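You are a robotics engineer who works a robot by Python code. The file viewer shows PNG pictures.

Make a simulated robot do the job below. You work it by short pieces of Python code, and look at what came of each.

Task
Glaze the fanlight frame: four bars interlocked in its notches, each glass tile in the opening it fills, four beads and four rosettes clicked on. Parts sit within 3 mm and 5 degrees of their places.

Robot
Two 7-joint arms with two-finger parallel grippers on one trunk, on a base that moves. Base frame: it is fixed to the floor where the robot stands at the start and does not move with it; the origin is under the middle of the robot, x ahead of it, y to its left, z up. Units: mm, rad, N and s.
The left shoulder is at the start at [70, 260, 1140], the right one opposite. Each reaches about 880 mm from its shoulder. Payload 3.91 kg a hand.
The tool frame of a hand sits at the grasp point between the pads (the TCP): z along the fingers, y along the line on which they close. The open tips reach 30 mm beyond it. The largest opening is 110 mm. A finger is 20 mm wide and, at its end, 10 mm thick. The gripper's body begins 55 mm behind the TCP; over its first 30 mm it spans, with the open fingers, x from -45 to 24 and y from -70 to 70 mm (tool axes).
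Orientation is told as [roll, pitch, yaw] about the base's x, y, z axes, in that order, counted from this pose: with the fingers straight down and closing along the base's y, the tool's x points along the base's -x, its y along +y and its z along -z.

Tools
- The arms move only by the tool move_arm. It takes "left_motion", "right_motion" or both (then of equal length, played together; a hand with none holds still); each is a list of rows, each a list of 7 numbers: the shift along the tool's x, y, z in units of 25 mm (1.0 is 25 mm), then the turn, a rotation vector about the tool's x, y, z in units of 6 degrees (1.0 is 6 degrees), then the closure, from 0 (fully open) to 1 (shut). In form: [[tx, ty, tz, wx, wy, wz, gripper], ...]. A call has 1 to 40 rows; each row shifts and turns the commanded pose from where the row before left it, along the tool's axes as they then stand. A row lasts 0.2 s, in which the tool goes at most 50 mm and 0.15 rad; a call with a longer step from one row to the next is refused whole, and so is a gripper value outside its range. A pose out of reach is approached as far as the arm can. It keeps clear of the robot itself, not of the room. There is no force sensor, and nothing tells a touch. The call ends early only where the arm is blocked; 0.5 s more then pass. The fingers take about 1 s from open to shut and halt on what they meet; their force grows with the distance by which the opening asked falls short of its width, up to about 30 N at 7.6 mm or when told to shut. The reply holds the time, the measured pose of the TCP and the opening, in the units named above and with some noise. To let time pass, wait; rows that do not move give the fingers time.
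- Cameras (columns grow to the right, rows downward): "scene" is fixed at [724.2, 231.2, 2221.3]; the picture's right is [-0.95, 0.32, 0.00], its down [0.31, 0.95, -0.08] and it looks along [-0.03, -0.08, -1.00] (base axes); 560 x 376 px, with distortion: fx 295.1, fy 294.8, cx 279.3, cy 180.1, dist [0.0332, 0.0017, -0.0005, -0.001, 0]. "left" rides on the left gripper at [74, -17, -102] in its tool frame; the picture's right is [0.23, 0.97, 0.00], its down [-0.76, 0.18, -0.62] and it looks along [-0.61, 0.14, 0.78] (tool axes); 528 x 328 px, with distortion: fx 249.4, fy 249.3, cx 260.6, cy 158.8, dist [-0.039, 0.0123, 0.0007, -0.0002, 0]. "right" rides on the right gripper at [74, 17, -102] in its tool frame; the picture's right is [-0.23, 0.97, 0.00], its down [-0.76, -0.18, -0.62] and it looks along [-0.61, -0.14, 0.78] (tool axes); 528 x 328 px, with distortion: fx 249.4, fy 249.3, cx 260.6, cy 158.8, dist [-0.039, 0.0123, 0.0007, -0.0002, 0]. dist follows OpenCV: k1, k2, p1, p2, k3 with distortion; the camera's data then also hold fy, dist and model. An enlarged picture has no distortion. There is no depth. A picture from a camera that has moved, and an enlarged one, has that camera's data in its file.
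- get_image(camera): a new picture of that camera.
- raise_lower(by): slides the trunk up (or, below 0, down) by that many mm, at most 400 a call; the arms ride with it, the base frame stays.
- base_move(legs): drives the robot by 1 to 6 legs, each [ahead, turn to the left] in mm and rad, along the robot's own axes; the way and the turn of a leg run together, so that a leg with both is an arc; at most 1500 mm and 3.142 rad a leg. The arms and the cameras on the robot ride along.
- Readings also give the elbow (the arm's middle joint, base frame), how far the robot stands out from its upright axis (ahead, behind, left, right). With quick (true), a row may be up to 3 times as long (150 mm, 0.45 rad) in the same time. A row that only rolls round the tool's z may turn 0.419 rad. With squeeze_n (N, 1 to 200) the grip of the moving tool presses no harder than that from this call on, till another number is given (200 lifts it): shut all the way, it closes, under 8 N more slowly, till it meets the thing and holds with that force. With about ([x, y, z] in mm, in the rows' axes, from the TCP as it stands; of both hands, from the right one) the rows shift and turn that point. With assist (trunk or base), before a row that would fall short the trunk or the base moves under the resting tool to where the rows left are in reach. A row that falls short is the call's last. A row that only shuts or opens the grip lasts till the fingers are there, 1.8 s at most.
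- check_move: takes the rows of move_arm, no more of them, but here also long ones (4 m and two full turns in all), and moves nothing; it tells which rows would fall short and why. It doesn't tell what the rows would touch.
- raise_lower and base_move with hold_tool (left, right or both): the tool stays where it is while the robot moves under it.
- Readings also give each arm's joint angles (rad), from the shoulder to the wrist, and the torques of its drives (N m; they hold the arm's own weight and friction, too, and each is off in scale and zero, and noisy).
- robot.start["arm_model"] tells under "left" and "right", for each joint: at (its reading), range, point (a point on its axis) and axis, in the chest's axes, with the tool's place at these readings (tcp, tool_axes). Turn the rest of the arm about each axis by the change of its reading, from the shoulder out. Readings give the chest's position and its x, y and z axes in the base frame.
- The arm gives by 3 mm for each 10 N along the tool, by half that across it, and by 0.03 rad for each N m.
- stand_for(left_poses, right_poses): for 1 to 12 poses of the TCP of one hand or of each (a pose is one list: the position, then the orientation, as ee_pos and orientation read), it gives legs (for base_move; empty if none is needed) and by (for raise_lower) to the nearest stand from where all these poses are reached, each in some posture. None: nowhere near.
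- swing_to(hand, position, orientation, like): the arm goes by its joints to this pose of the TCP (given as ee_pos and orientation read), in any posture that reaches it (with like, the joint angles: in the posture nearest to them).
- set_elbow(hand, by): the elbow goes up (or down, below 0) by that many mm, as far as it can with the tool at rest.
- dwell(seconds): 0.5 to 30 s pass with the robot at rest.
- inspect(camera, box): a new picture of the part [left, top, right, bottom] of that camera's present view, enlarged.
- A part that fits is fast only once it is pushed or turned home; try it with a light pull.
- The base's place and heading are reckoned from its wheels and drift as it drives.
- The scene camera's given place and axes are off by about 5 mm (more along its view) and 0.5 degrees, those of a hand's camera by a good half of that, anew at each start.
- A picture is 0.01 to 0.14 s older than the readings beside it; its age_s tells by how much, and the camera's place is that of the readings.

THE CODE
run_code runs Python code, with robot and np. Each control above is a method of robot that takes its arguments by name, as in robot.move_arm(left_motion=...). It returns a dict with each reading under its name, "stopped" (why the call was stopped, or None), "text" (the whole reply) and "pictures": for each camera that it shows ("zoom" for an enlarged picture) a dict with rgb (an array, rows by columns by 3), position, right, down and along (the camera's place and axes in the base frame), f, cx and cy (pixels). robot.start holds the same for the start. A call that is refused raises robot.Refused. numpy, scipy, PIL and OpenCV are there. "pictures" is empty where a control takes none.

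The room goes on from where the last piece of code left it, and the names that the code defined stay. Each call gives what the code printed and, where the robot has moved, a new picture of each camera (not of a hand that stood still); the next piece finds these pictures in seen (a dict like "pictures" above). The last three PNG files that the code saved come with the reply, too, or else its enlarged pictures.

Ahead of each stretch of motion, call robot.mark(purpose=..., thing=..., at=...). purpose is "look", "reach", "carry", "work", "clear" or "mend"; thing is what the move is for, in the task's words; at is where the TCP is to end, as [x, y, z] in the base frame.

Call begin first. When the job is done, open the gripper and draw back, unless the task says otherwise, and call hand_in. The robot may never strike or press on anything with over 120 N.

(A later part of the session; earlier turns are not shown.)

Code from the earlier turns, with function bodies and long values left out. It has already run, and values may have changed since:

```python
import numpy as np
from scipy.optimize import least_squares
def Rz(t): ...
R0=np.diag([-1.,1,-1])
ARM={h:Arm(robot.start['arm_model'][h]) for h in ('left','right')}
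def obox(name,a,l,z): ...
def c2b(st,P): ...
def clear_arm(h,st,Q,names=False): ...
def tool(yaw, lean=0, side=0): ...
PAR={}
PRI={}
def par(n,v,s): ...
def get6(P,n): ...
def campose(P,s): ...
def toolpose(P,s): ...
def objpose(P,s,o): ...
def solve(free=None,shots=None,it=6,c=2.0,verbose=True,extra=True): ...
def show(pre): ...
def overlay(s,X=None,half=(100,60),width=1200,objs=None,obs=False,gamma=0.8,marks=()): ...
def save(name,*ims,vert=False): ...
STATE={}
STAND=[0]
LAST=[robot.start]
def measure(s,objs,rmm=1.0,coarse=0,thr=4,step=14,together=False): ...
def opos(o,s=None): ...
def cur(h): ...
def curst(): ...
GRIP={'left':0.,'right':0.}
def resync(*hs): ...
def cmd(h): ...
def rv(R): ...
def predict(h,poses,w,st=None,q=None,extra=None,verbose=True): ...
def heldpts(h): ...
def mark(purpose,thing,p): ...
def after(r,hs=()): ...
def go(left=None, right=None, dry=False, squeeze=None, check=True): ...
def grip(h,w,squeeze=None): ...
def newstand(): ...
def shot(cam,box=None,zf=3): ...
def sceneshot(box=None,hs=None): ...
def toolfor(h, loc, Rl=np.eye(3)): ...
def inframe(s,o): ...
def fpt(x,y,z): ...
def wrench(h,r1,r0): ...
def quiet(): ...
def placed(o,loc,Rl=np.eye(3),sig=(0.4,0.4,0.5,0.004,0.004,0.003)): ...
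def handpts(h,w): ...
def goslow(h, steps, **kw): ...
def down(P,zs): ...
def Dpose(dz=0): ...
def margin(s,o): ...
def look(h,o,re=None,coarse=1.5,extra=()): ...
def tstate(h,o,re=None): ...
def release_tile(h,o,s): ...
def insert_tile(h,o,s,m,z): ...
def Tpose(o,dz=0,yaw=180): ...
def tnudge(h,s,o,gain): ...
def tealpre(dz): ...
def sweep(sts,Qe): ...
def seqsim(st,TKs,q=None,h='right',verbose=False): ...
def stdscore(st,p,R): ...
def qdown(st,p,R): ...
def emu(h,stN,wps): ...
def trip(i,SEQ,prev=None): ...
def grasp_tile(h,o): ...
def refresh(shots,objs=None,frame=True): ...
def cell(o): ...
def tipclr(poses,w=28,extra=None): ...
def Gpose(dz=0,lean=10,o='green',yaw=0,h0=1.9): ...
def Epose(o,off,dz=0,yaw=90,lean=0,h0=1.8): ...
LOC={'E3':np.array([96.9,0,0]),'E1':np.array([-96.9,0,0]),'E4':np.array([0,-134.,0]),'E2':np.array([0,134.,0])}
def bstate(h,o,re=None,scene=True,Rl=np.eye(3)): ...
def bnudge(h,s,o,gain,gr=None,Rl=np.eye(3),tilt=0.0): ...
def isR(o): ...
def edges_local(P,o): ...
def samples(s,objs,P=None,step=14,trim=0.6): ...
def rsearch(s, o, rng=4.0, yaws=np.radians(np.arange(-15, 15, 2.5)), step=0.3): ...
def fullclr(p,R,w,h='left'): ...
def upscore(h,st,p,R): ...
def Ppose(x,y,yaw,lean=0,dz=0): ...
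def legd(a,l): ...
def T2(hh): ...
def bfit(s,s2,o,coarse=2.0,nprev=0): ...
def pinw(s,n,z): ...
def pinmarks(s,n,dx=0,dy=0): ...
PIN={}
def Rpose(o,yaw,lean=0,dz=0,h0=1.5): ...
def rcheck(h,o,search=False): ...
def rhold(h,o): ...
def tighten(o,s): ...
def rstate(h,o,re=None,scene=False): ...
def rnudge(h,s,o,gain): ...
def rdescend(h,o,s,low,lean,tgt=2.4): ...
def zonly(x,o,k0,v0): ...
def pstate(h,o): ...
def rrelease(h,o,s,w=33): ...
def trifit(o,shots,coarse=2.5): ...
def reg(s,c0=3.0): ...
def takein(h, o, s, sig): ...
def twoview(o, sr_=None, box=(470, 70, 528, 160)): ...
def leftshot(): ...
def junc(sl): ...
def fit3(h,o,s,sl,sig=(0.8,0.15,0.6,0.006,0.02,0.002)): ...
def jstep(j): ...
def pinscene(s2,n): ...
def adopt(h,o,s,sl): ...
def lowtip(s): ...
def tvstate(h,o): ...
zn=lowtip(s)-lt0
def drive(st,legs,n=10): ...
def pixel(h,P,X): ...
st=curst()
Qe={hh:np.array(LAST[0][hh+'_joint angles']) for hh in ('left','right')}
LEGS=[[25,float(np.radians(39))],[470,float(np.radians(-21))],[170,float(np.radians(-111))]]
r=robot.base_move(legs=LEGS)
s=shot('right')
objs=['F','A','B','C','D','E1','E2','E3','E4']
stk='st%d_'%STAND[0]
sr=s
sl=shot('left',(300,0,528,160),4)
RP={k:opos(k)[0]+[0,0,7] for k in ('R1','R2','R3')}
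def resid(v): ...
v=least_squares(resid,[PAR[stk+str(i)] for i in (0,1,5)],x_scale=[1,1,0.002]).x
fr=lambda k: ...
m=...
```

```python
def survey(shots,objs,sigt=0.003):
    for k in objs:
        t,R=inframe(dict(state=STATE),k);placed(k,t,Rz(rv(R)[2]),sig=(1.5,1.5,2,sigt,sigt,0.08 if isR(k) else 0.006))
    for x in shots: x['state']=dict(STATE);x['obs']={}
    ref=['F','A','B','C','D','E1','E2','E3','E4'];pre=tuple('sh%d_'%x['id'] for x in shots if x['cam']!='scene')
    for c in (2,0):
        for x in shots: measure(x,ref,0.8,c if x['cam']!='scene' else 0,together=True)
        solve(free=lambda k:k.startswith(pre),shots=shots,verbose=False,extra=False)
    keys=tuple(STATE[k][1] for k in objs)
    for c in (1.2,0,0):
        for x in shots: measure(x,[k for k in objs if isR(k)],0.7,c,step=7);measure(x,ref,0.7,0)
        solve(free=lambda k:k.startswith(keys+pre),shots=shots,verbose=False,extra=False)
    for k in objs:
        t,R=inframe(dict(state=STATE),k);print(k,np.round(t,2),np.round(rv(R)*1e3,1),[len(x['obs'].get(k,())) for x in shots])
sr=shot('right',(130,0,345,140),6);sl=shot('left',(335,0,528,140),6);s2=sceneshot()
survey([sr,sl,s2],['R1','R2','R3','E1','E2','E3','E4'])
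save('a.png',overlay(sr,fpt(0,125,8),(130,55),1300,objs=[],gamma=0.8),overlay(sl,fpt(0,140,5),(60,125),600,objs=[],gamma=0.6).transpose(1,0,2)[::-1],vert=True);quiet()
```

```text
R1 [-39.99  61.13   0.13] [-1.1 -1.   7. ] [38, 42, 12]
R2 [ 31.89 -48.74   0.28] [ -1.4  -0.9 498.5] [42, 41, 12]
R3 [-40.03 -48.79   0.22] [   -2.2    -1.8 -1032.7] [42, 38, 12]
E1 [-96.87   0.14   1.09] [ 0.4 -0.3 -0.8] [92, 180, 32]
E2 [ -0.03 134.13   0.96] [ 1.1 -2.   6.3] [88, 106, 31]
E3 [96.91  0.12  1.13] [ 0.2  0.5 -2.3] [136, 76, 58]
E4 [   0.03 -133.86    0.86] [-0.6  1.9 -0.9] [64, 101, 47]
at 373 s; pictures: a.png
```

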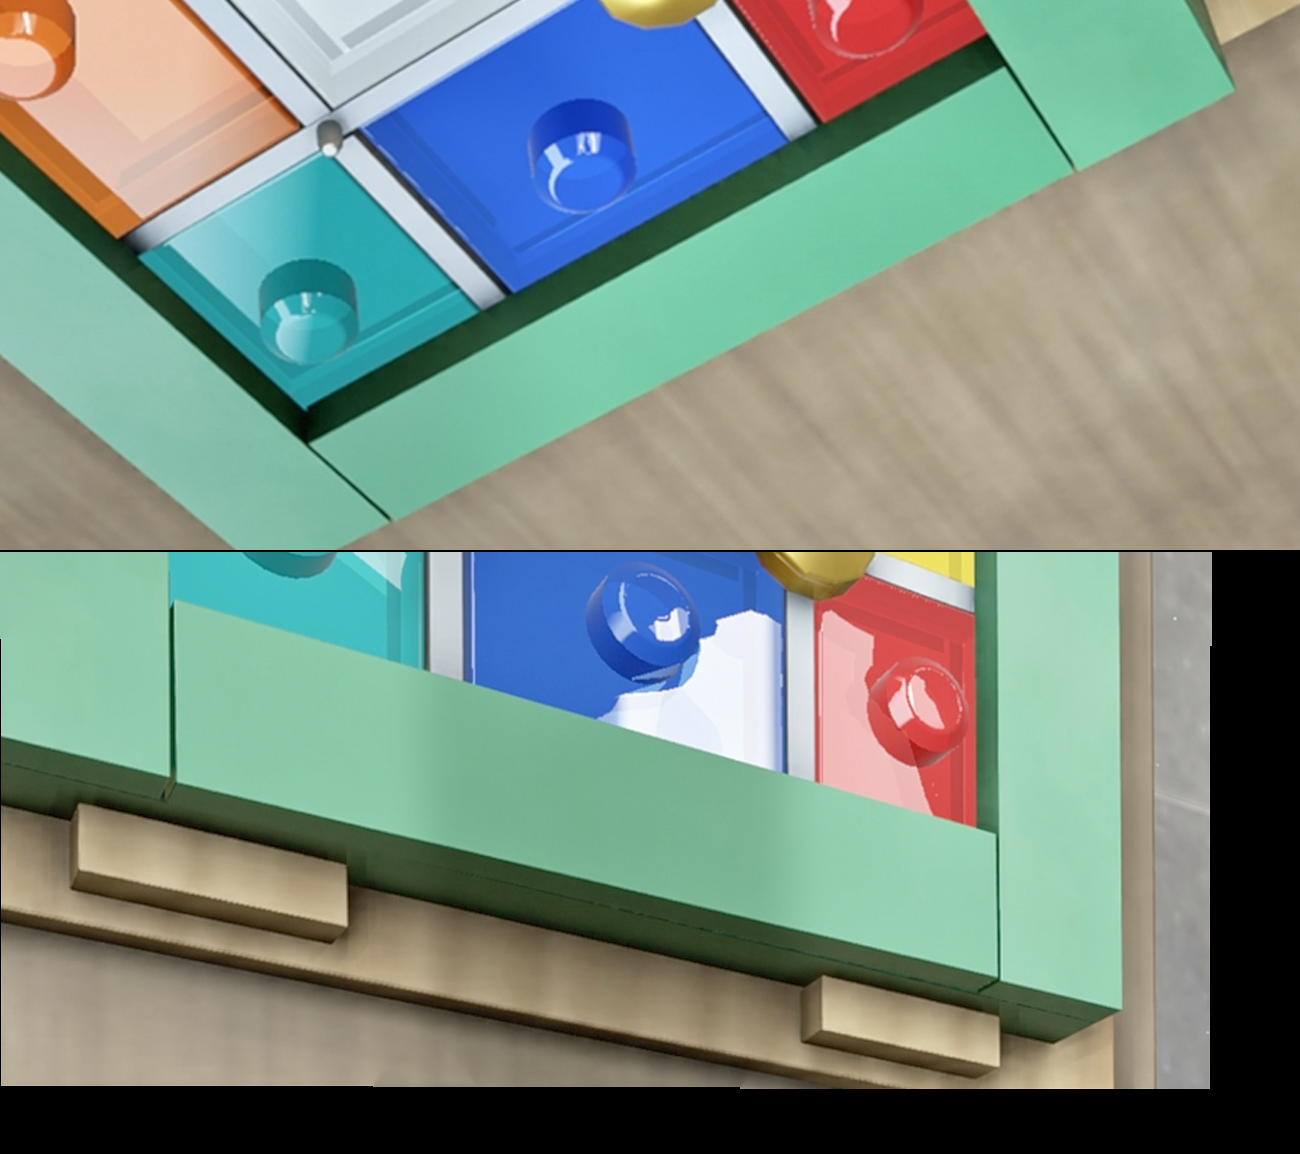

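```python
h='left';o='R4';YW,LN=290,13
s2=sceneshot((280,310,365,376));Pg=Rpose(o,YW,LN)
hp_=handpts('left',40)@Pg[1].T+Pg[0];hp_[:,2]=745
save('a.png',overlay(s2,[940,680,745],(200,170),1000,objs=[o],marks=[hp_]));quiet()
p0,R0_=cmd(h);Ph=Rpose(o,YW,LN,75);Ph=(Ph[0]+[-6,14,0],Ph[1])
W=[(np.array([775,420,1030.]),tool(225,4),90),(np.array([880,625,935.]),tool(YW-5,LN),50),Ph]
mv=dict(wps=W,v=46,om=0.14,w=40)
PS=go(left=dict(mv,tail=(-25,-50,-75)),dry=True);print([fullclr(*P,40,'left') for P in PS['left']])
```

```text
left 22 rows; arm 48 SS@21; hand 31 SS@18; ikerr 4.3; jm 0.06; q [ 1.36  1.13 -2.4   0.98 -0.4   0.55  0.98]
 check: every row is in reach
[(147.4, 'post2'), (141.2, 'post2'), (139.8, 'post2'), (143.1, 'post2'), (150.7, 'post2'), (158.9, 'post2'), (172.4, 'post2'), (157.6, 'SS'), (140.8, 'SS'), (123.1, 'SS'), (104.5, 'SS'), (85.8, 'SS'), (69.0, 'SS'), (57.4, 'SS'), (62.2, 'SS'), (68.1, 'SS'), (47.3, 'SS'), (33.5, 'SS'), (29.9, 'SS'), (32.1, 'SS'), (36.6, 'SS'), (36.2, 'SS')]
at 373 s; pictures: scene, a.png
```

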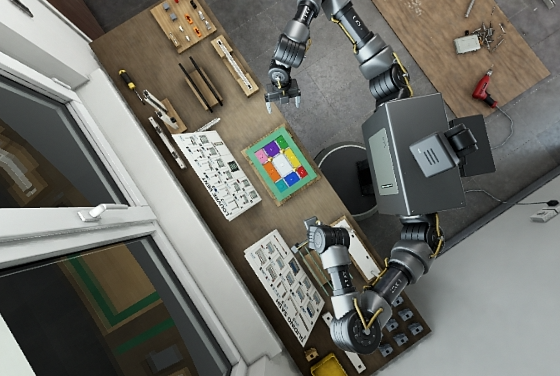

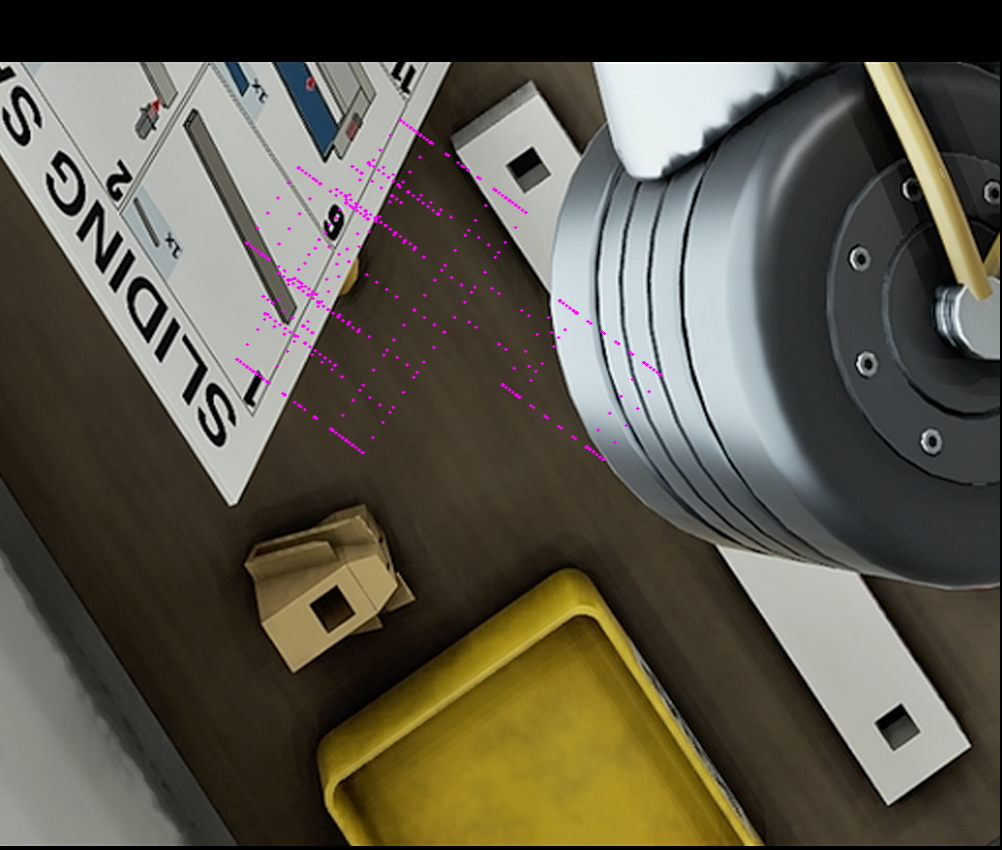

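```python
mark('reach','rosette',Pg[0]);r=go(left=mv)
s=shot('left');print(rsearch(s,o,14.,step=0.5));n=STATE[o][1];PRI[n+'z']=(-0.8,0.7)
for c in (0.8,0): m=measure(s,[o],0.7,c);solve(free=lambda k:k.startswith(n),shots=[s],verbose=False,extra=False)
print(m);show(n)
SSe=np.array([[a,536,745+(a-841)*1.71] for a in range(841,994,8)]+[[a,536,742] for a in range(841,1034,12)])
save('a.png',overlay(s,None,width=1300,objs=[o],marks=[SSe],gamma=0.6));quiet()
```

```text
left 19 rows; arm 61 SS@18; hand 31 SS@18; ikerr 4.3; jm 0.06; q [ 1.69  1.24 -2.47  1.15 -0.65  0.48  0.87]
 t=377.3 left at [946.9 605.1 852.7] err [-2.2  0.5  3.5] [ 3.3  0.6 -0.8] w 39.8 q [ 1.51  1.29 -2.12  1.13 -0.85  0.4   0.74] clr 64 SS
[ 2.55  5.5   2.5  -0.17]
R4:22/0.04
R4.a=962.23(0.19) R4.l=589.07(0.28) R4.y=-0.1756(0.0401) R4.z=-0.64(0.50)
at 377 s; pictures: scene, left, a.png
```

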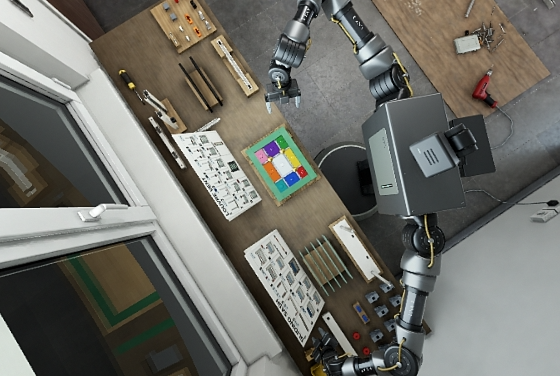

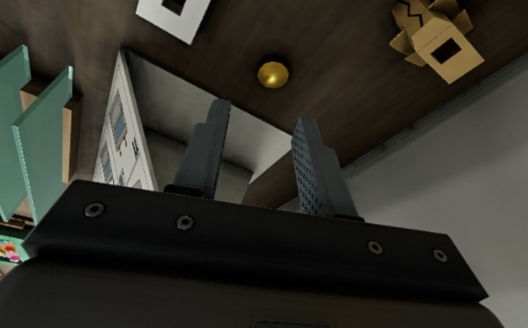

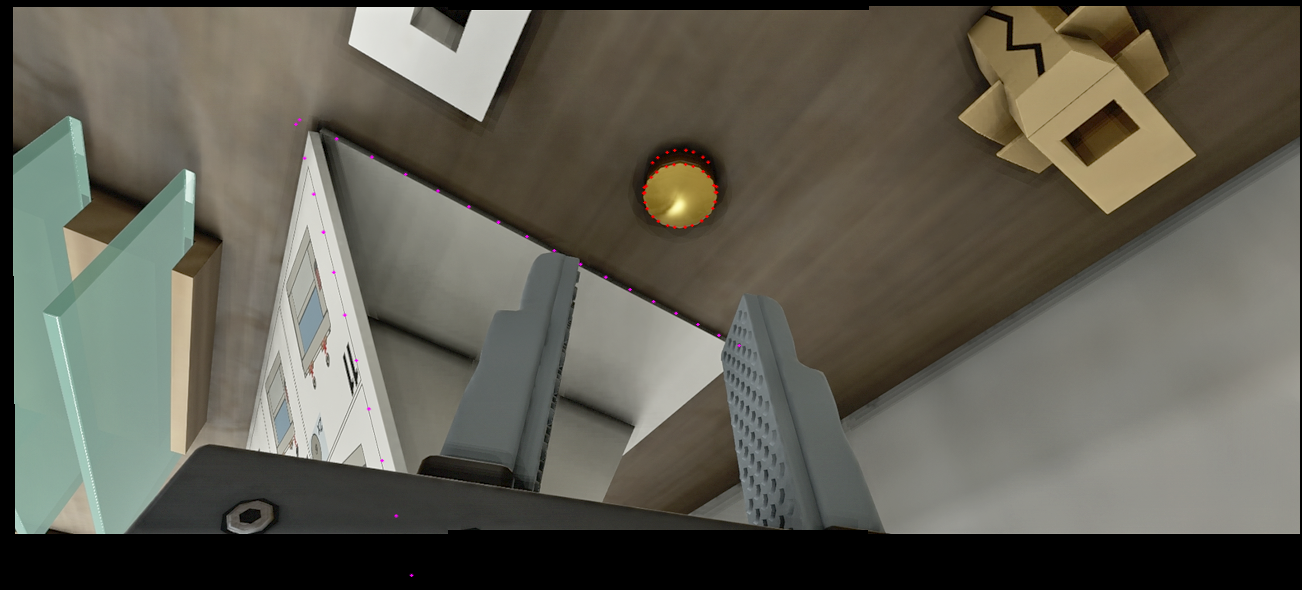

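```python
tp,tR=toolpose(PAR,s);low=min((tp+tR@[k,0,30])[2] for k in (-10,10))-opos(o)[0][2];print(low,fullclr(*Rpose(o,YW,LN),40,'left'))
x=tR[:,0]*[1,1,0];x/=np.linalg.norm(x);d=opos(o)[0]-2.9*x-(tp+tR[:,2]*30);d[2]=6.0-low;Pc=cmd(h);Pt=(Pc[0]+d-[1,-0.2,0],Pc[1]);print(d)
r=go(left=dict(wps=[(Pt[0]+[0,0,24],Pt[1],15),Pt],v=28,vend=0.2))
s,d,yw,low=rcheck(h,o)
save('a.png',overlay(s,opos(o)[0]+[0,0,6],(50,35),900,objs=[o],gamma=0.6));quiet()
```

```text
80.68243990240353 (26.3, 'SS')
[ 13.97 -12.19 -74.68]
 left 6 rows; arm 38 SS@5; hand 27 SS@3; ikerr 0.1; jm 0.44; q [ 1.24  1.12 -2.11  0.9  -0.61  0.52  0.82]
 t=378.9 left at [964.  592.1 775.6] err [ 1.8 -0.5  1. ] [ 0.5 -0.4 -2.8] w 39.8 q [ 1.24  1.12 -2.08  0.9  -0.64  0.5   0.8 ] clr 37 SS
[ 2.19 -0.2   0.4  -0.09]
R4:27/0.03 rosette mid in tool [ 3.46 -1.98 31.49] facet off -0.5 deg lowest tip over its base 4.99
R4.a=962.29(0.15) R4.l=588.86(0.27) R4.y=-0.1680(0.0271) R4.z=-1.51(0.33)
at 379 s; pictures: scene, left, a.png
```

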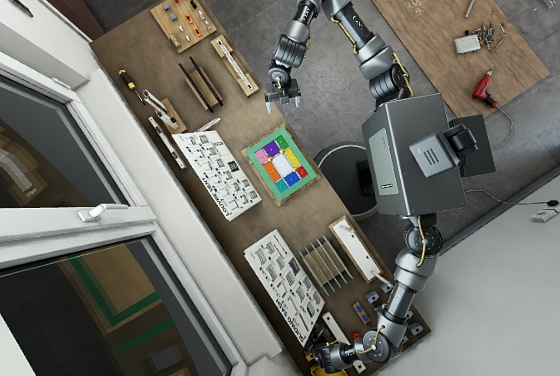

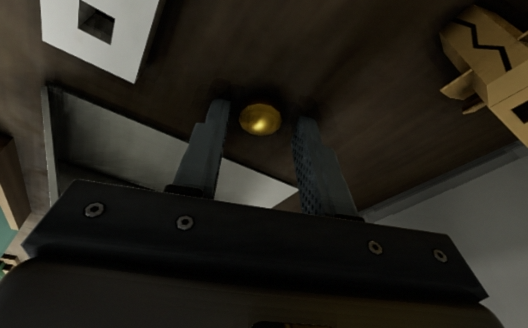

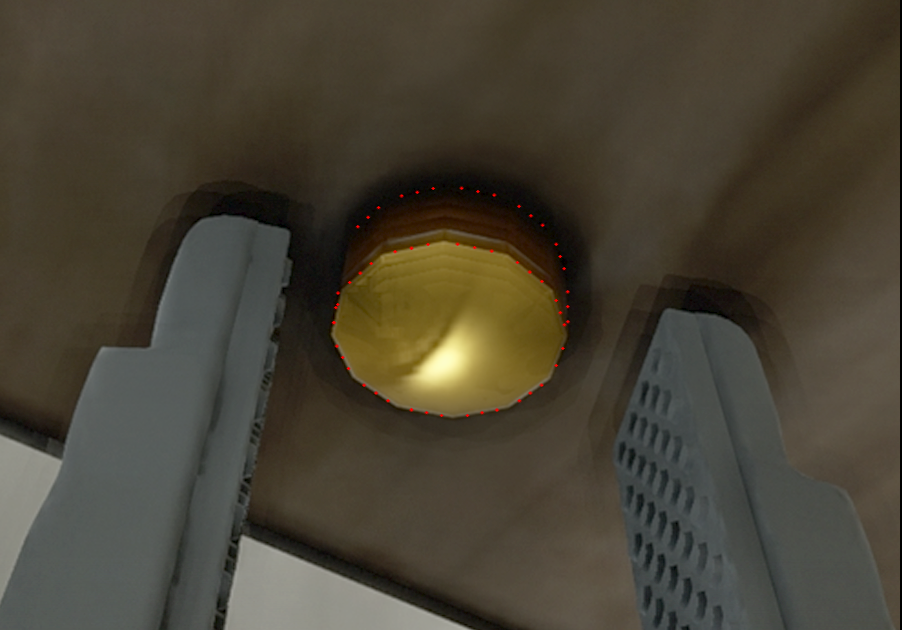

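```python
Pc=cmd(h);r=goslow(h,[(Pc[0]+Pc[1][:,1]*(-0.9)+[0,0,-1.6],Pc[1])]);s,d,yw,low=rcheck(h,o)
if abs(d[1])<3.5 and -3<d[0]<7.5 and 1.9<low<4.3:
    r=grip(h,0,squeeze=200);s=rhold(h,o);tighten(o,s)
save('a.png',overlay(s,objpose(PAR,s,o)[0]+[0,0,6],(40,30),700,objs=[o],gamma=0.6));quiet()
```

```text
t=379.6 left at [960.4 591.2 774.6] err [-0.9 -1.   1.6] [ 2.4  0.3 -2.8] w 39.8 q [ 1.23  1.13 -2.08  0.91 -0.64  0.5   0.8 ] clr 37 SS
[ 2.31 -0.8  -1.1  -0.04]
R4:26/0.02 rosette mid in tool [ 2.69 -0.66 30.17] facet off -1.1 deg lowest tip over its base 3.53
R4.a=961.16(0.16) R4.l=588.19(0.28) R4.y=-0.1583(0.0276) R4.z=-0.94(0.33)
 t=380.4 left at [960.6 591.3 774.3] err [-0.7 -1.   1.3] [ 3.6 -0.3 -1.6] w 24.8 q [ 1.23  1.13 -2.08  0.91 -0.63  0.5   0.8 ] clr 38 SS
R4:15/0.03
h231R4_0=-0.40(0.51) h231R4_1=0.09(0.18) h231R4_2=0.28(0.78) h231R4_3=0.0003(0.0085) h231R4_4=0.0082(0.0092) h231R4_5=0.0049(0.0304)
held at [ 4.14 -0.5  34.1 ]
R4:15/0.04 held at [ 3.83 -0.44 34.54]
at 380 s; pictures: scene, left, a.png
```

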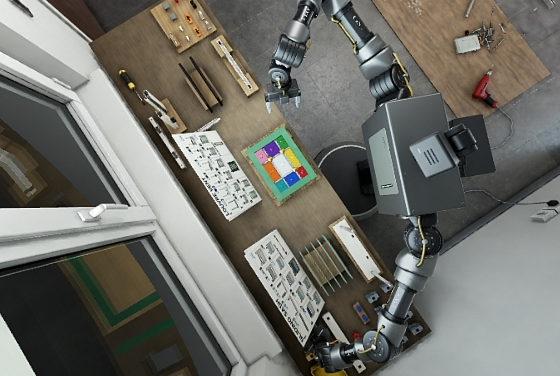

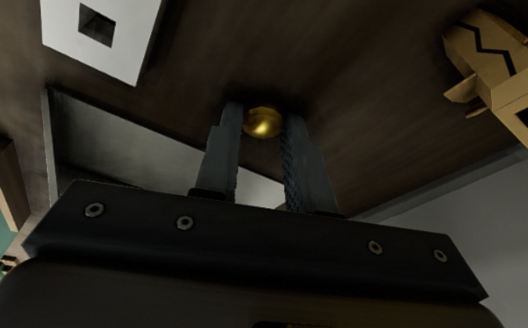

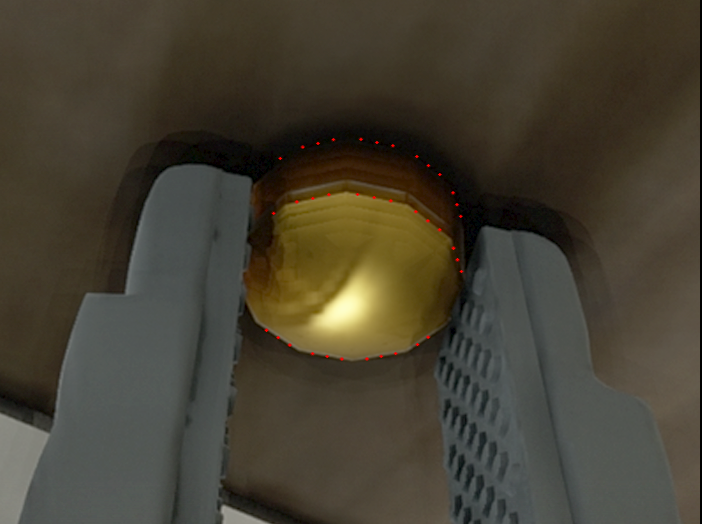

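```python
LOC[o]=np.array([32.35,60.6,0]);p0,R0_=cmd(h);RL=Rz(np.radians(-60));Pf=toolfor(h,LOC[o]+[0,0,24],RL);print(Pf[0],Pf[1][:,0])
W=[(p0+[-8,8,55],R0_,25),(np.array([875,625,900.]),tool(285,12),60),(np.array([815,450,905.]),tool(270,8),80),(np.array([780,190,885.]),tool(250,10),80),(Pf[0]+[8,16,22],Pf[1],22),Pf]
mv=dict(wps=W,v=48,om=0.145,tail=(-7,-12,-14,-14))
PS=go(left=mv,dry=True);c=min(fullclr(*P,26,'left')+(i,) for i,P in enumerate(PS['left']));c2=tipclr(PS['left'],26,heldpts(h));print(c,c2)
Qs=predict(h,PS['left'],26,verbose=False);print(np.round(Qs[::2].T,2));print(np.round(clear_arm(h,curst(),Qs)))
```

```text
[676.75 -71.48 827.49] [ 0.51  0.83 -0.22]
 left 25 rows; arm 42 SS@0; hand 29 SS@0; ikerr 0.1; jm 0.35; q [ 1.38 -0.02 -1.96  1.44 -0.95 -0.09  1.33]
 check: every row is in reach
(26.6, 'SS', 0) (35.7, 'slats', 11)
[[ 1.28  1.54  1.71  1.7   1.67  1.62  1.58  1.53  1.49  1.45  1.4   1.38  1.38]
 [ 1.16  1.37  1.54  1.46  1.27  1.03  0.78  0.53  0.3   0.08 -0.01 -0.02 -0.02]
 [-2.08 -2.1  -2.05 -2.05 -2.05 -2.03 -2.   -1.96 -1.93 -1.92 -1.94 -1.95 -1.96]
 [ 0.95  1.24  1.62  1.9   2.06  2.09  2.04  1.95  1.81  1.6   1.47  1.45  1.44]
 [-0.67 -0.89 -1.11 -1.11 -1.08 -1.04 -1.02 -1.01 -1.   -1.   -0.97 -0.95 -0.95]
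 [ 0.48  0.34  0.13 -0.   -0.09 -0.13 -0.14 -0.15 -0.14 -0.09 -0.08 -0.09 -0.09]
 [ 0.79  0.69  0.7   0.91  1.1   1.23  1.32  1.39  1.42  1.39  1.35  1.33  1.33]]
[ 42.  53.  81. 108. 110. 109. 118. 127. 132. 135. 138. 140. 144. 137. 123. 107.  92.  76.  62.  52.  48.  47.  47.  46.  46.]
at 380 s; pictures: scene
```

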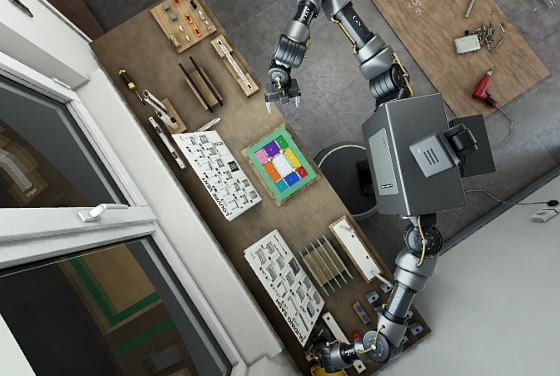

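```python
mark('carry','rosette',toolfor(h,LOC[o],RL)[0]);r=go(left=mv)
s,e=rstate(h,o);SRID=sr['id']
def twoviewR(o,sh_):
    sp=shot('right',(150,20,345,140),6);pre='sh%d_'%sp['id'];src='sh%d_'%SRID
    for i in range(6): PAR[pre+str(i)]=PAR[src+str(i)];PRI[pre+str(i)]=(PAR[src+str(i)],1.0 if i<3 else 0.0005)
    t,R=inframe(sh_,o);n='tv%d_'%sp['id']
    for i,sg in enumerate((2,2,3,0.003,0.003,0.08)): par(n+str(i),0,sg)
    k=('in',n,t.copy(),Rz(rv(R)[2]));sp['state']=dict(sp['state']);sp['state'][o]=k
    fixed=['F','A','B','C','D','E1','E2','E3','E4']
    for c in (3,0,0): m0=measure(sp,fixed,0.8,c,together=True);solve(free=lambda x:x.startswith(pre),shots=[sp],verbose=False,extra=False)
    y=dict(sh_);y['state']=dict(sh_['state']);y['state'][o]=k;y['obs']={}
    for c in (2.0,0.8,0): m=[measure(x,[o],0.6,c,step=7) for x in (y,sp)];solve(free=lambda x:x.startswith(n),shots=[y,sp],verbose=False,extra=False)
    print('   two views',m,np.round(inframe(sp,o)[0],2));return sp
sp=twoviewR(o,s)
save('a.png',overlay(s,fpt(*LOC[o]),(80,55),900),overlay(sp,fpt(*LOC[o])+[0,0,8],(35,35),600,objs=[o,'A','C']));quiet()
```

```text
left 25 rows; arm 42 SS@0; hand 29 SS@0; ikerr 0.1; jm 0.35; q [ 1.38 -0.02 -1.96  1.44 -0.95 -0.09  1.33]
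 t=385.5 left at [677.4 -70.2 814.5] err [0.6 1.2 1. ] [ 2.  -2.7  0.1] w 24.8 q [ 1.38 -0.02 -1.95  1.45 -0.96 -0.1   1.32] clr 46 trunk
   F:16/0.19 A:10/0.37 B:25/0.37 C:37/0.14 D:3/0.27 E1:73/0.11 E2:73/0.24 E3:32/0.05 R4:24/0.06 
   off [ 0.46 -0.34  9.36] tilt [-5.8  0.1] held [ 2.96 -0.2  36.07] sh [ 0.5 -0.6 -0. ]
   two views ['R4:38/0.08', 'R4:46/0.12'] [32.41 59.94  8.84]
at 386 s; pictures: scene, left, a.png
```

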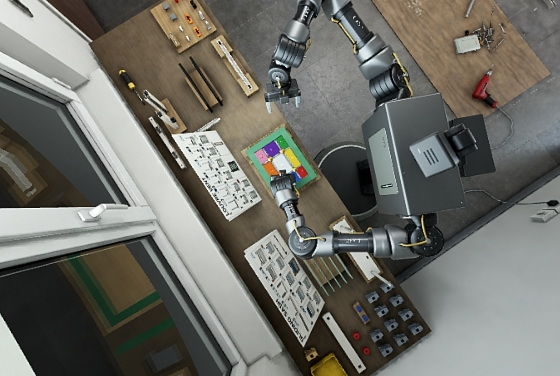

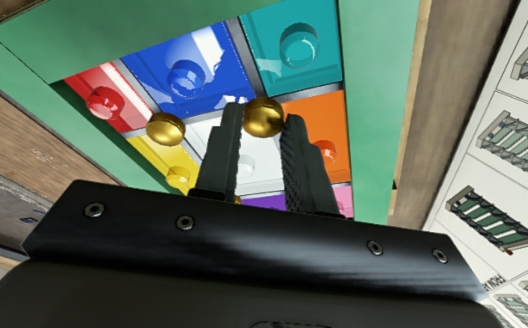

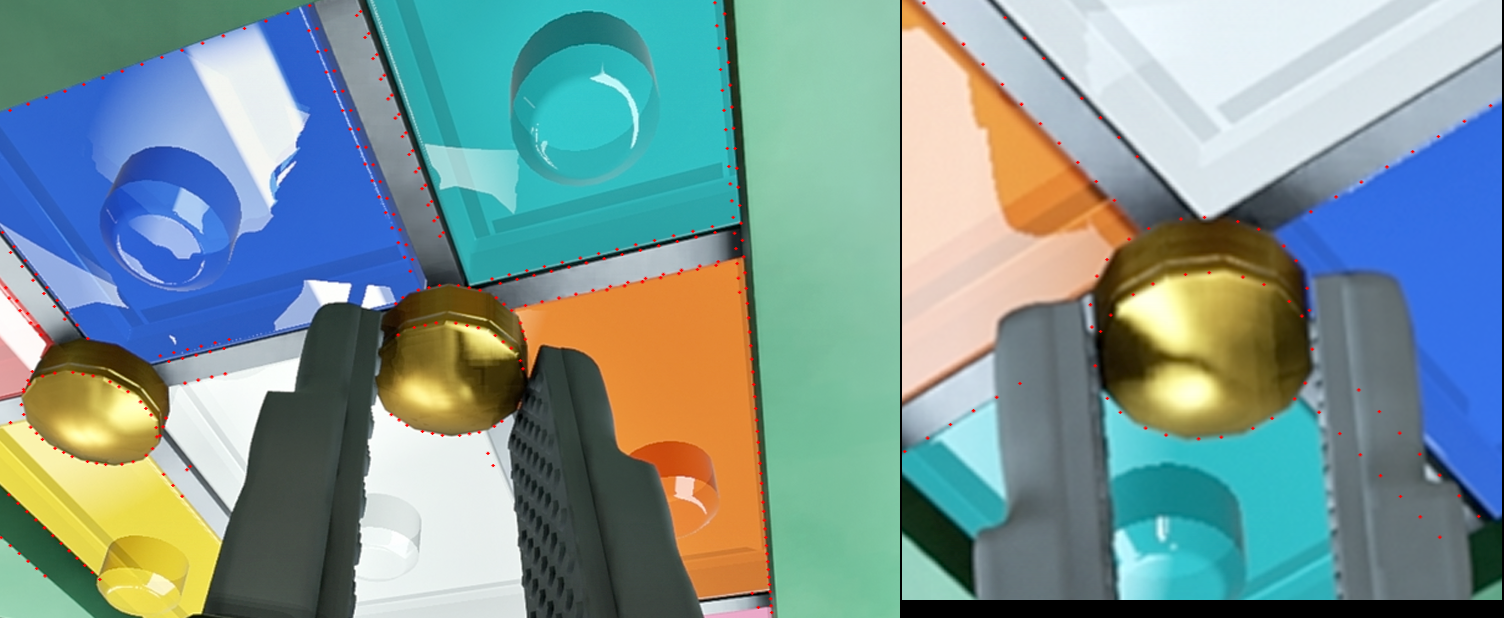

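```python
def regL(s,c0=2.0):
    pre='sh%d_'%s['id'];s['obs']={};fixed=['E1','E2','E3','C','R1']
    for i in range(6): PRI[pre+str(i)]=(0,1.5 if i<3 else 0.0015)
    for c,rm in ((c0,0.6),(0.6,0.5),(0,0.6)): m=measure(s,fixed,rm,c,together=True);solve(free=lambda k:k.startswith(pre),shots=[s],verbose=False,extra=False)
    return m+' sh '+str(np.round(get6(PAR,pre)*[1,1,1,1e3,1e3,1e3],1))
print(regL(s));sp=twoviewR(o,s)
save('a.png',overlay(s,fpt(10,80,0),(75,50),1300,objs=['A','B','C','E1','E2','E3','R1']));quiet()
```

```text
E1:73/0.16 E2:73/0.27 E3:32/0.14 C:37/0.25 R1:24/0.08 sh [ 0.3 -0.5  0.2  0.4 -0.5 -0.1]
   two views ['R4:37/0.07', 'R4:46/0.12'] [32.33 59.86  8.94]
at 386 s; pictures: a.png
```

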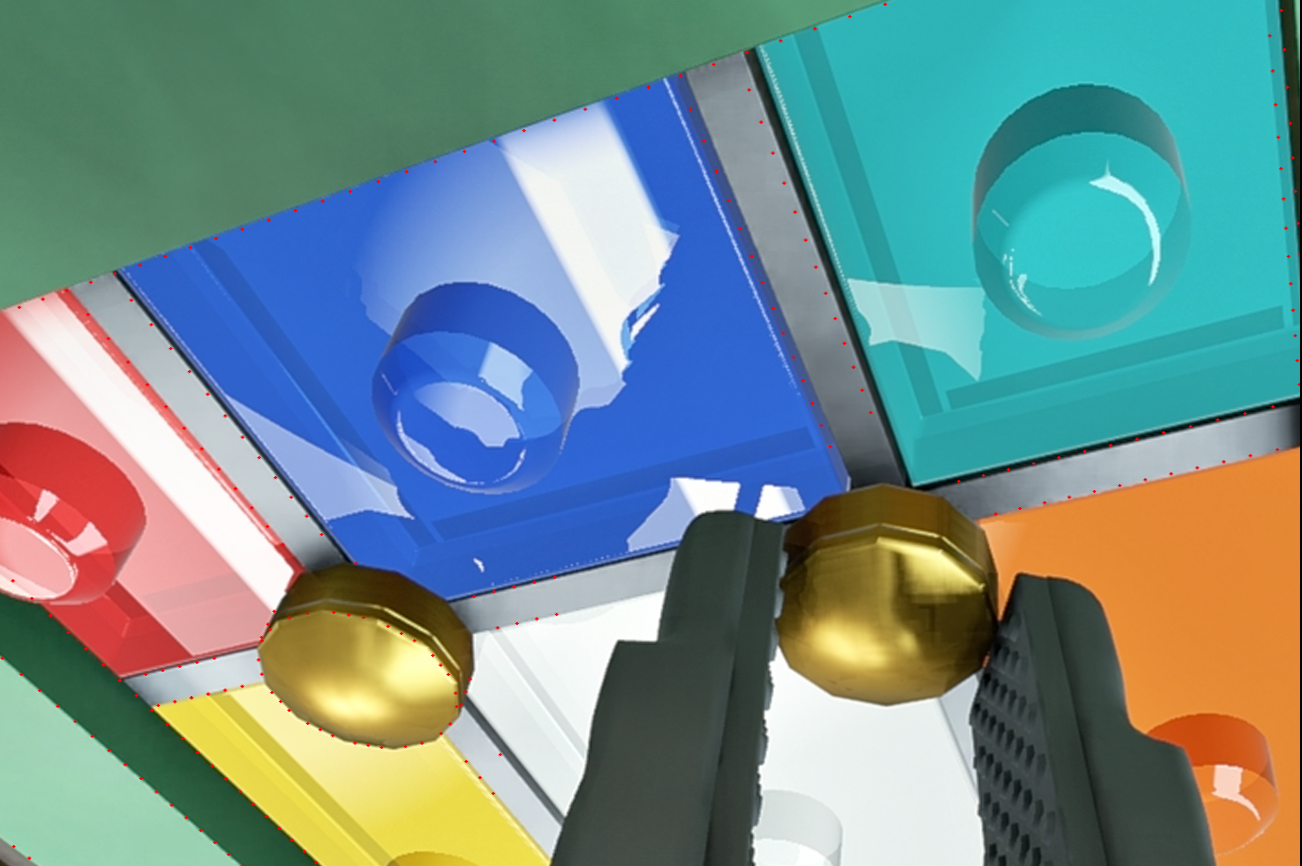

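```python
adopt(h,o,s,sp);r0=LAST[0]
def lstate():
    s=shot(h);m=regL(s,3.0);sp=twoviewR(o,s);print('  ',m,'| held-based',np.round(inframe(s,o)[0],2),'low tip %.2f'%lowtip(s));return s,sp,inframe(sp,o)[0]
P=rnudge(h,s,o,0.55);r=goslow(h,down(P,[7.8,6.4,4.6,2.9]));print(wrench(h,r,r0));s,sp,t=lstate();quiet()
```

```text
held [ 2.55 -0.28 36.8 ]
 t=386.8 left at [675.7 -69.6 807.3] err [-1.1  1.5 -0.2] [ 2.  -2.7  0.1] w 24.8 q [ 1.37 -0.02 -1.95  1.44 -0.95 -0.1   1.31] clr 46 trunk
(array([-0.8,  0.8,  0.5]), array([-0.28, -0.32,  0.07]))
   two views ['R4:37/0.11', 'R4:48/0.09'] [32.55 60.47  3.61]
   E1:65/0.04 E2:74/0.04 E3:63/0.11 C:35/0.10 R1:23/0.02 sh [ 0.7 -1.1  0.7 -0.8  0.2  0.4] | held-based [32.   59.9   2.75] low tip 7.74
at 387 s; pictures: scene, left
```

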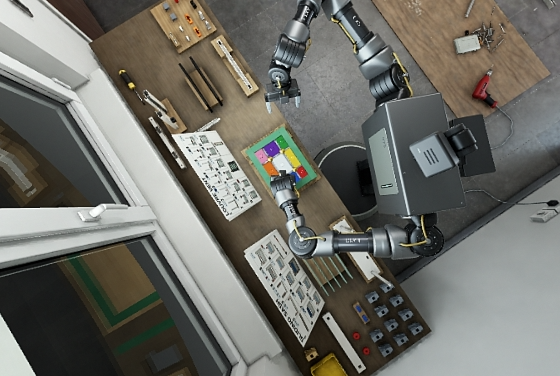

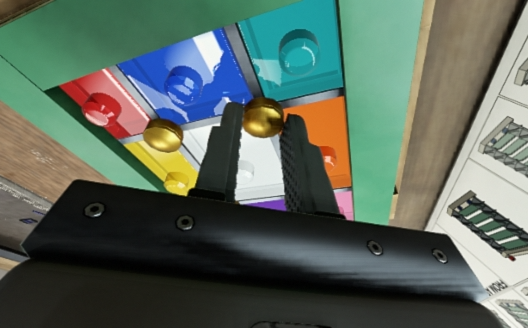

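```python
adopt(h,o,s,sp);mark('work','rosette',toolfor(h,LOC[o],RL)[0]);lt0=lowtip(s)-t[2];print('tip over base',lt0)
P=rnudge(h,s,o,0.3);r=goslow(h,down(P,[1.4,-0.8,-3.2,-5.6,-7.6,-7.6,-7.6]));print(wrench(h,r,r0));s,sp,t=lstate()
save('a.png',overlay(sp,fpt(*LOC[o])+[0,0,5],(35,35),600,objs=[o]));quiet()
```

```text
held [ 3.11 -0.1  35.79]
tip over base 4.122196696708102
 t=388.2 left at [676.1 -69.1 803.7] err [-0.6  2.   7.4] [ 0.2 -3.9  2.5] w 24.9 q [ 1.36 -0.02 -1.96  1.42 -0.95 -0.1   1.3 ] clr 46 trunk
(array([-0.1,  6.9, 18.1]), array([-0.71, -0.09,  0.07]))
   two views ['R4:23/0.06', 'R4:35/0.08'] [32.09 61.03  0.07]
   E1:58/0.04 E2:76/0.05 E3:64/0.11 C:31/0.09 R1:24/0.02 sh [ 0.5 -0.6  0.4 -0.4  0.2 -0.1] | held-based [32.07 60.95  0.01] low tip 4.12
at 388 s; pictures: scene, left, a.png
```

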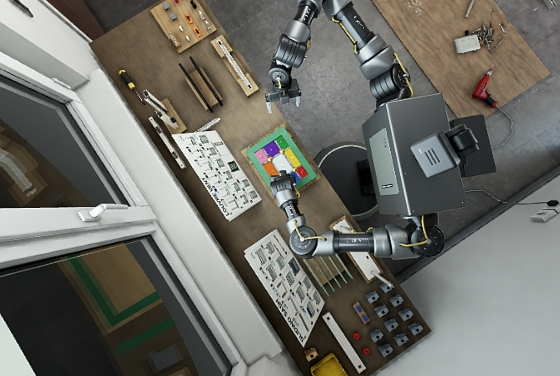

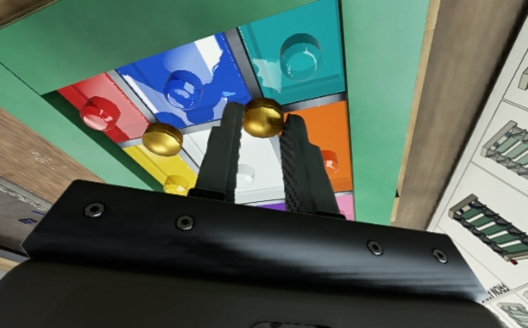

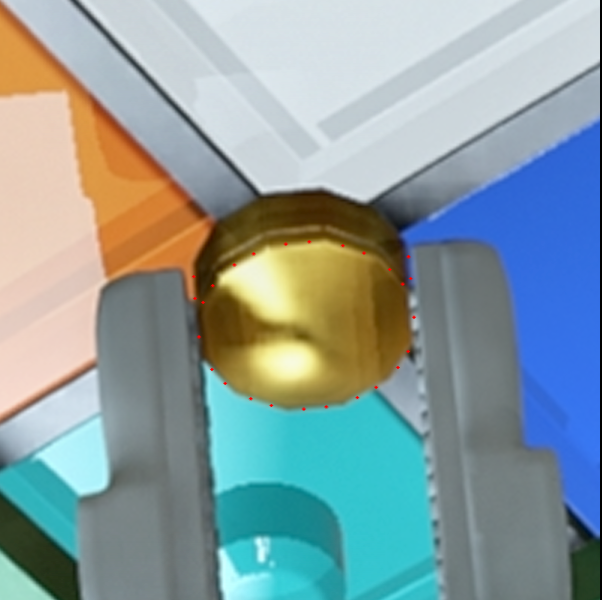

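```python
import inspect as _i
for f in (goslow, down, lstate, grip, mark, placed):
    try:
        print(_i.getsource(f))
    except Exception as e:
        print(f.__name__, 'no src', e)
print(h,o,zn,lt0,P)
print(cur(h)); print(cmd(h))
```

```text
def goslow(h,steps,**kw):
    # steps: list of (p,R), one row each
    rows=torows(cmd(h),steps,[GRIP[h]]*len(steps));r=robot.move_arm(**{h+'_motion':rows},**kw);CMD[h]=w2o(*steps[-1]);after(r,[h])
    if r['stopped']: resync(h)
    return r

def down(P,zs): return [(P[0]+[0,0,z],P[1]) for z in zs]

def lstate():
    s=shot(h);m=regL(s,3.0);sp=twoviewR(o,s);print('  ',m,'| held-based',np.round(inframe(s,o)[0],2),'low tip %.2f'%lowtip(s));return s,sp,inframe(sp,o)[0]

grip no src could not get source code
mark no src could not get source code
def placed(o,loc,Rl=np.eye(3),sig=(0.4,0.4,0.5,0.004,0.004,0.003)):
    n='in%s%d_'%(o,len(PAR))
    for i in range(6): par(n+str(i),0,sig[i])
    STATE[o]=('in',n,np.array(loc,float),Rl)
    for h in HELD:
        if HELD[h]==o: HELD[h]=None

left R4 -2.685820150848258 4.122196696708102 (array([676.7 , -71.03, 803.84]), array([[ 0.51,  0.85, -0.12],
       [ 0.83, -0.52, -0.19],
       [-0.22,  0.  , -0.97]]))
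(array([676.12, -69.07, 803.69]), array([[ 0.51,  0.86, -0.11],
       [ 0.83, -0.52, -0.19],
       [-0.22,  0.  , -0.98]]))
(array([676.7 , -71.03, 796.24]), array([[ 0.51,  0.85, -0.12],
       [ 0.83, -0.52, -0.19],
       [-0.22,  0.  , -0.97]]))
at 388 s; pictures: none, as the robot has not moved
```

```python
zn=0.0
mark('work','rosette',P[0])
r=goslow(h,down(P,[-5.5,-3.4,zn-1.2]))
print(r['stopped'],cur(h)[0])
r=goslow(h,down(P,[zn-1.0,zn-0.6,zn-0.3]),squeeze_n=4)
print(r['stopped'],cur(h)[0])
s,sp,t=lstate();print(t)
```

```text
t=389.2 left at [676.1 -69.1 803.7] err [-0.6  2.   1. ] [ 0.7 -3.1  0.3] w 24.8 q [ 1.36 -0.02 -1.95  1.43 -0.95 -0.11  1.31] clr 46 trunk
None [676.12 -69.07 803.69]
 t=389.9 left at [676.1 -69.2 803.7] err [-0.6  1.9  0.1] [ 4.9 -5.7  0.3] w 25.2 q [ 1.36 -0.02 -1.95  1.43 -0.95 -0.11  1.31] clr 45 trunk
None [676.1  -69.17 803.69]
   two views ['R4:24/0.05', 'R4:35/0.05'] [32.07 61.04  0.07]
   E1:58/0.03 E2:76/0.05 E3:67/0.12 C:31/0.09 R1:23/0.03 sh [-0.2 -1.   0.4 -1.  -0.   0.5] | held-based [32.05 60.95 -0.08] low tip 4.07
[32.07 61.04  0.07]
at 390 s; pictures: scene, 3767_zoom.png, 3768_zoom.png, 3769_zoom.png
```

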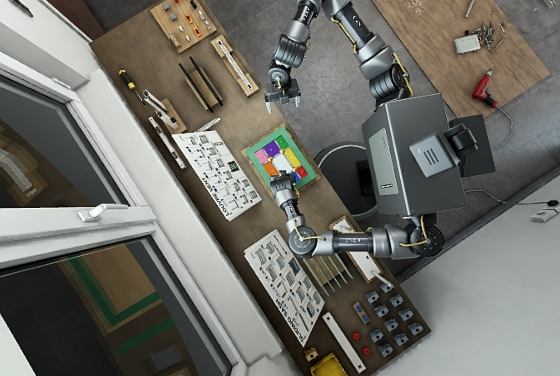

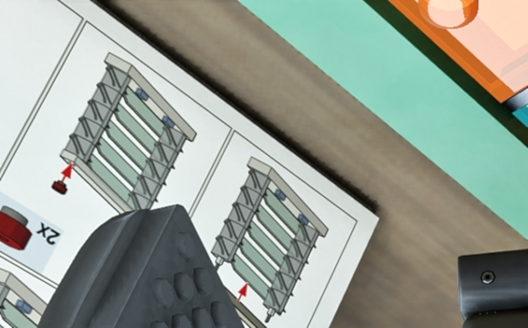

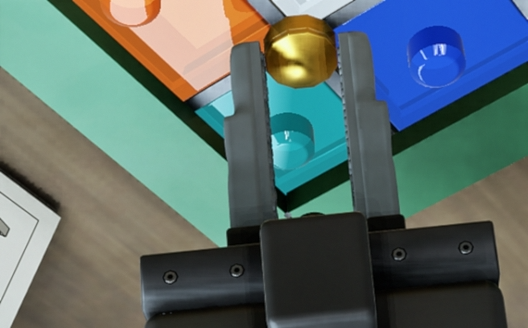

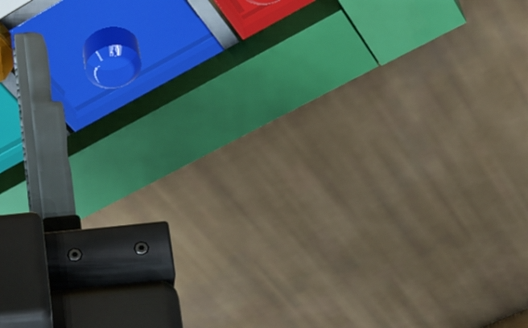

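```python
mark('work','rosette',P[0]+[0,0,3.5])
r=goslow(h,down(P,[zn+1.2,zn+2.6,zn+3.5]))
print(r['stopped'],cur(h)[0])
placed(o,(32.07,61.0,0.1))
s,sp,t=lstate();print(t)
```

```text
t=391.4 left at [676.2 -69.1 808.7] err [-0.5  1.9  1.3] [ 1.7 -1.4 -0.1] w 22.8 q [ 1.36 -0.02 -1.95  1.44 -0.96 -0.1   1.31] clr 46 trunk
None [676.22 -69.1  808.69]
   two views ['R4:21/0.09', 'R4:30/0.08'] [31.95 60.88  0.27]
   E1:53/0.25 E2:68/0.17 E3:65/0.10 C:35/0.23 R1:24/0.14 sh [ 0.3 -1.   0.2 -1.6  1.8  1.3] | held-based [32.07 61.    0.1 ] low tip 9.10
[31.95 60.88  0.27]
at 393 s; pictures: scene, left, 3790_zoom.png, 3791_zoom.png, 3792_zoom.png
```

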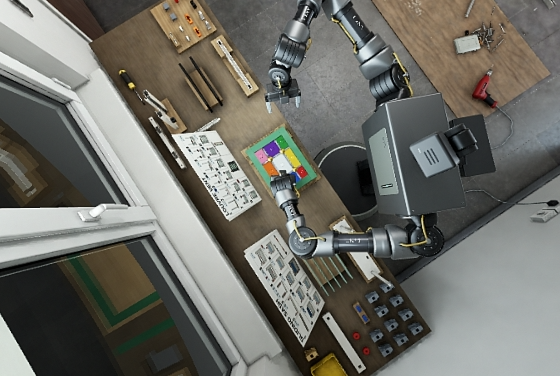

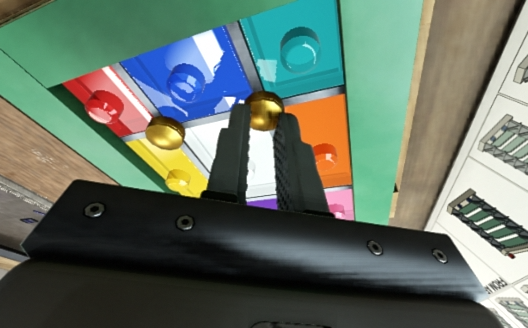

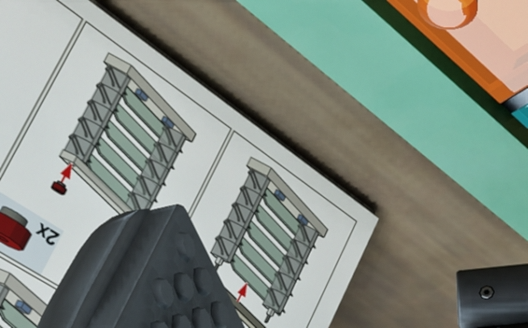

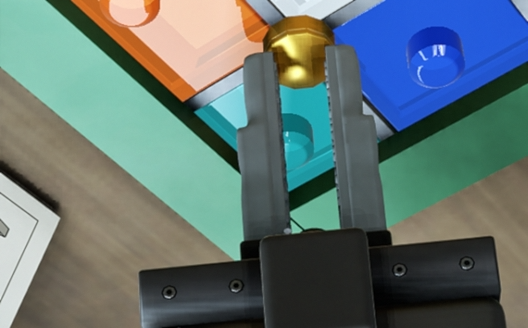

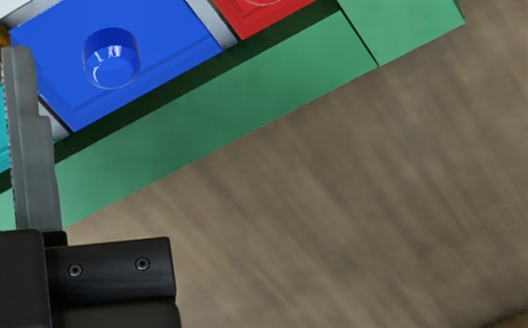

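```python
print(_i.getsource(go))
p0,R0=cmd(h)
print(p0,GRIP)
wps=[(p0+[0,0,50],R0,20),(np.array([700.,40,985]),tool(239,13))]
for w_ in wps: print(fullclr(w_[0],w_[1],60,h))
go(left=dict(wps=wps,w=70),dry=True)
```

```text
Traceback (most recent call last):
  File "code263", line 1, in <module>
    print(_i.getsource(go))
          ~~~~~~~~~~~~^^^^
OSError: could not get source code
at 393 s; pictures: none, as the robot has not moved
```

```python
p0,R0=cmd(h)
print(p0,GRIP)
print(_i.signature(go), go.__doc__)
wps=[(p0+[0,0,50],R0,20),(np.array([700.,40,985]),tool(239,13))]
for w_ in wps: print(fullclr(w_[0],w_[1],60,h))
go(left=dict(wps=wps,w=70),dry=True)
```

```text
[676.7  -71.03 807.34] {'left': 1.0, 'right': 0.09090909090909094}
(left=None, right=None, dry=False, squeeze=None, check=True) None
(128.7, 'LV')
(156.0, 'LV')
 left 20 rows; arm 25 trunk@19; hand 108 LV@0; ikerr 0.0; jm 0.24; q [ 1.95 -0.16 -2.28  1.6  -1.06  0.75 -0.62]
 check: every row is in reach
at 395 s; pictures: scene
```

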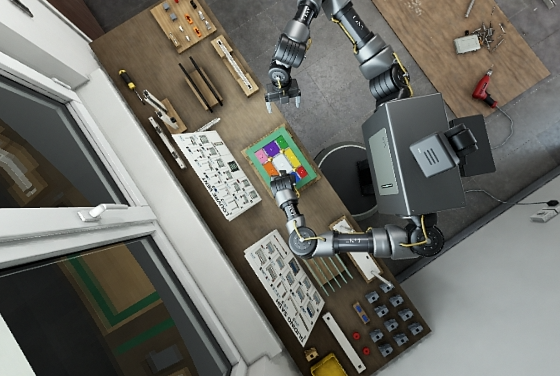

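```python
print(cur(h))
for end,yaw in [((720,20,960),239),((760,0,960),239),((740,40,950),215),((720,-20,960),239),((760,40,950),225)]:
    print(end,yaw)
    wps=[(p0+[0,0,50],R0,20),(np.array(end,float),tool(yaw,13))]
    go(left=dict(wps=wps,w=70),dry=True)
```

```text
(array([676.22, -69.1 , 808.69]), array([[ 0.43, -0.88, -0.22],
       [-0.9 , -0.44,  0.01],
       [-0.1 ,  0.19, -0.98]]))
(720, 20, 960) 239
 left 20 rows; arm 17 trunk@19; hand 95 LV@12; ikerr 0.0; jm 0.16; q [ 1.91 -0.24 -2.4   1.44 -1.    0.81 -0.68]
 check: every row is in reach
(760, 0, 960) 239
 left 20 rows; arm 10 trunk@19; hand 70 LV@13; ikerr 0.0; jm 0.05; q [ 1.86 -0.31 -2.51  1.19 -1.04  0.94 -0.85]
 check: every row is in reach
(740, 40, 950) 215
 left 23 rows; arm 8 trunk@22; hand 85 LV@13; ikerr 0.0; jm 0.05; q [ 1.95 -0.3  -2.51  1.52 -0.93  0.7  -1.  ]
 check: every row is in reach
(720, -20, 960) 239
 left 20 rows; arm 5 trunk@19; hand 94 LV@12; ikerr 0.0; jm 0.05; q [ 1.86 -0.35 -2.42  1.23 -1.07  0.91 -0.77]
 check: every row is in reach
(760, 40, 950) 225
 left 22 rows; arm 15 trunk@21; hand 72 LV@13; ikerr 0.0; jm 0.05; q [ 1.91 -0.26 -2.51  1.42 -0.98  0.77 -0.96]
 check: every row is in reach
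at 397 s; pictures: scene
```

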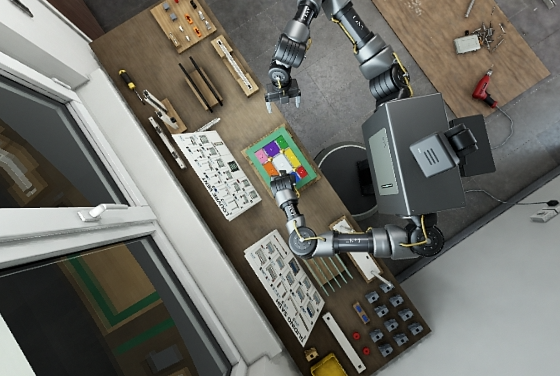

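```python
import types
def names(c):
    s=set(c.co_names)
    for k in c.co_consts:
        if isinstance(k,types.CodeType): s|=names(k)
    return s
for n_,f_ in list(globals().items()):
    if isinstance(f_,types.FunctionType) and f_.__globals__ is globals():
        u=names(f_.__code__)&{'R0','p0','wps','end','yaw','f','w_','e'}
        if u: print(n_,u)
Rkeep=R0.copy()
R0=np.diag([-1.,1,-1])
print(cur(h));print(cmd(h));print(tool(239,13))
```

```text
Rof {'R0'}
ori {'R0'}
fkv {'R0'}
ikall {'R0'}
tool {'R0'}
(array([676.22, -69.1 , 808.69]), array([[ 0.51,  0.85, -0.11],
       [ 0.83, -0.52, -0.19],
       [-0.22,  0.  , -0.98]]))
(array([676.7 , -71.03, 807.34]), array([[ 0.51,  0.85, -0.12],
       [ 0.83, -0.52, -0.19],
       [-0.22,  0.  , -0.97]]))
[[ 0.5   0.86 -0.12]
 [ 0.84 -0.52 -0.19]
 [-0.22  0.   -0.97]]
at 397 s; pictures: none, as the robot has not moved
```

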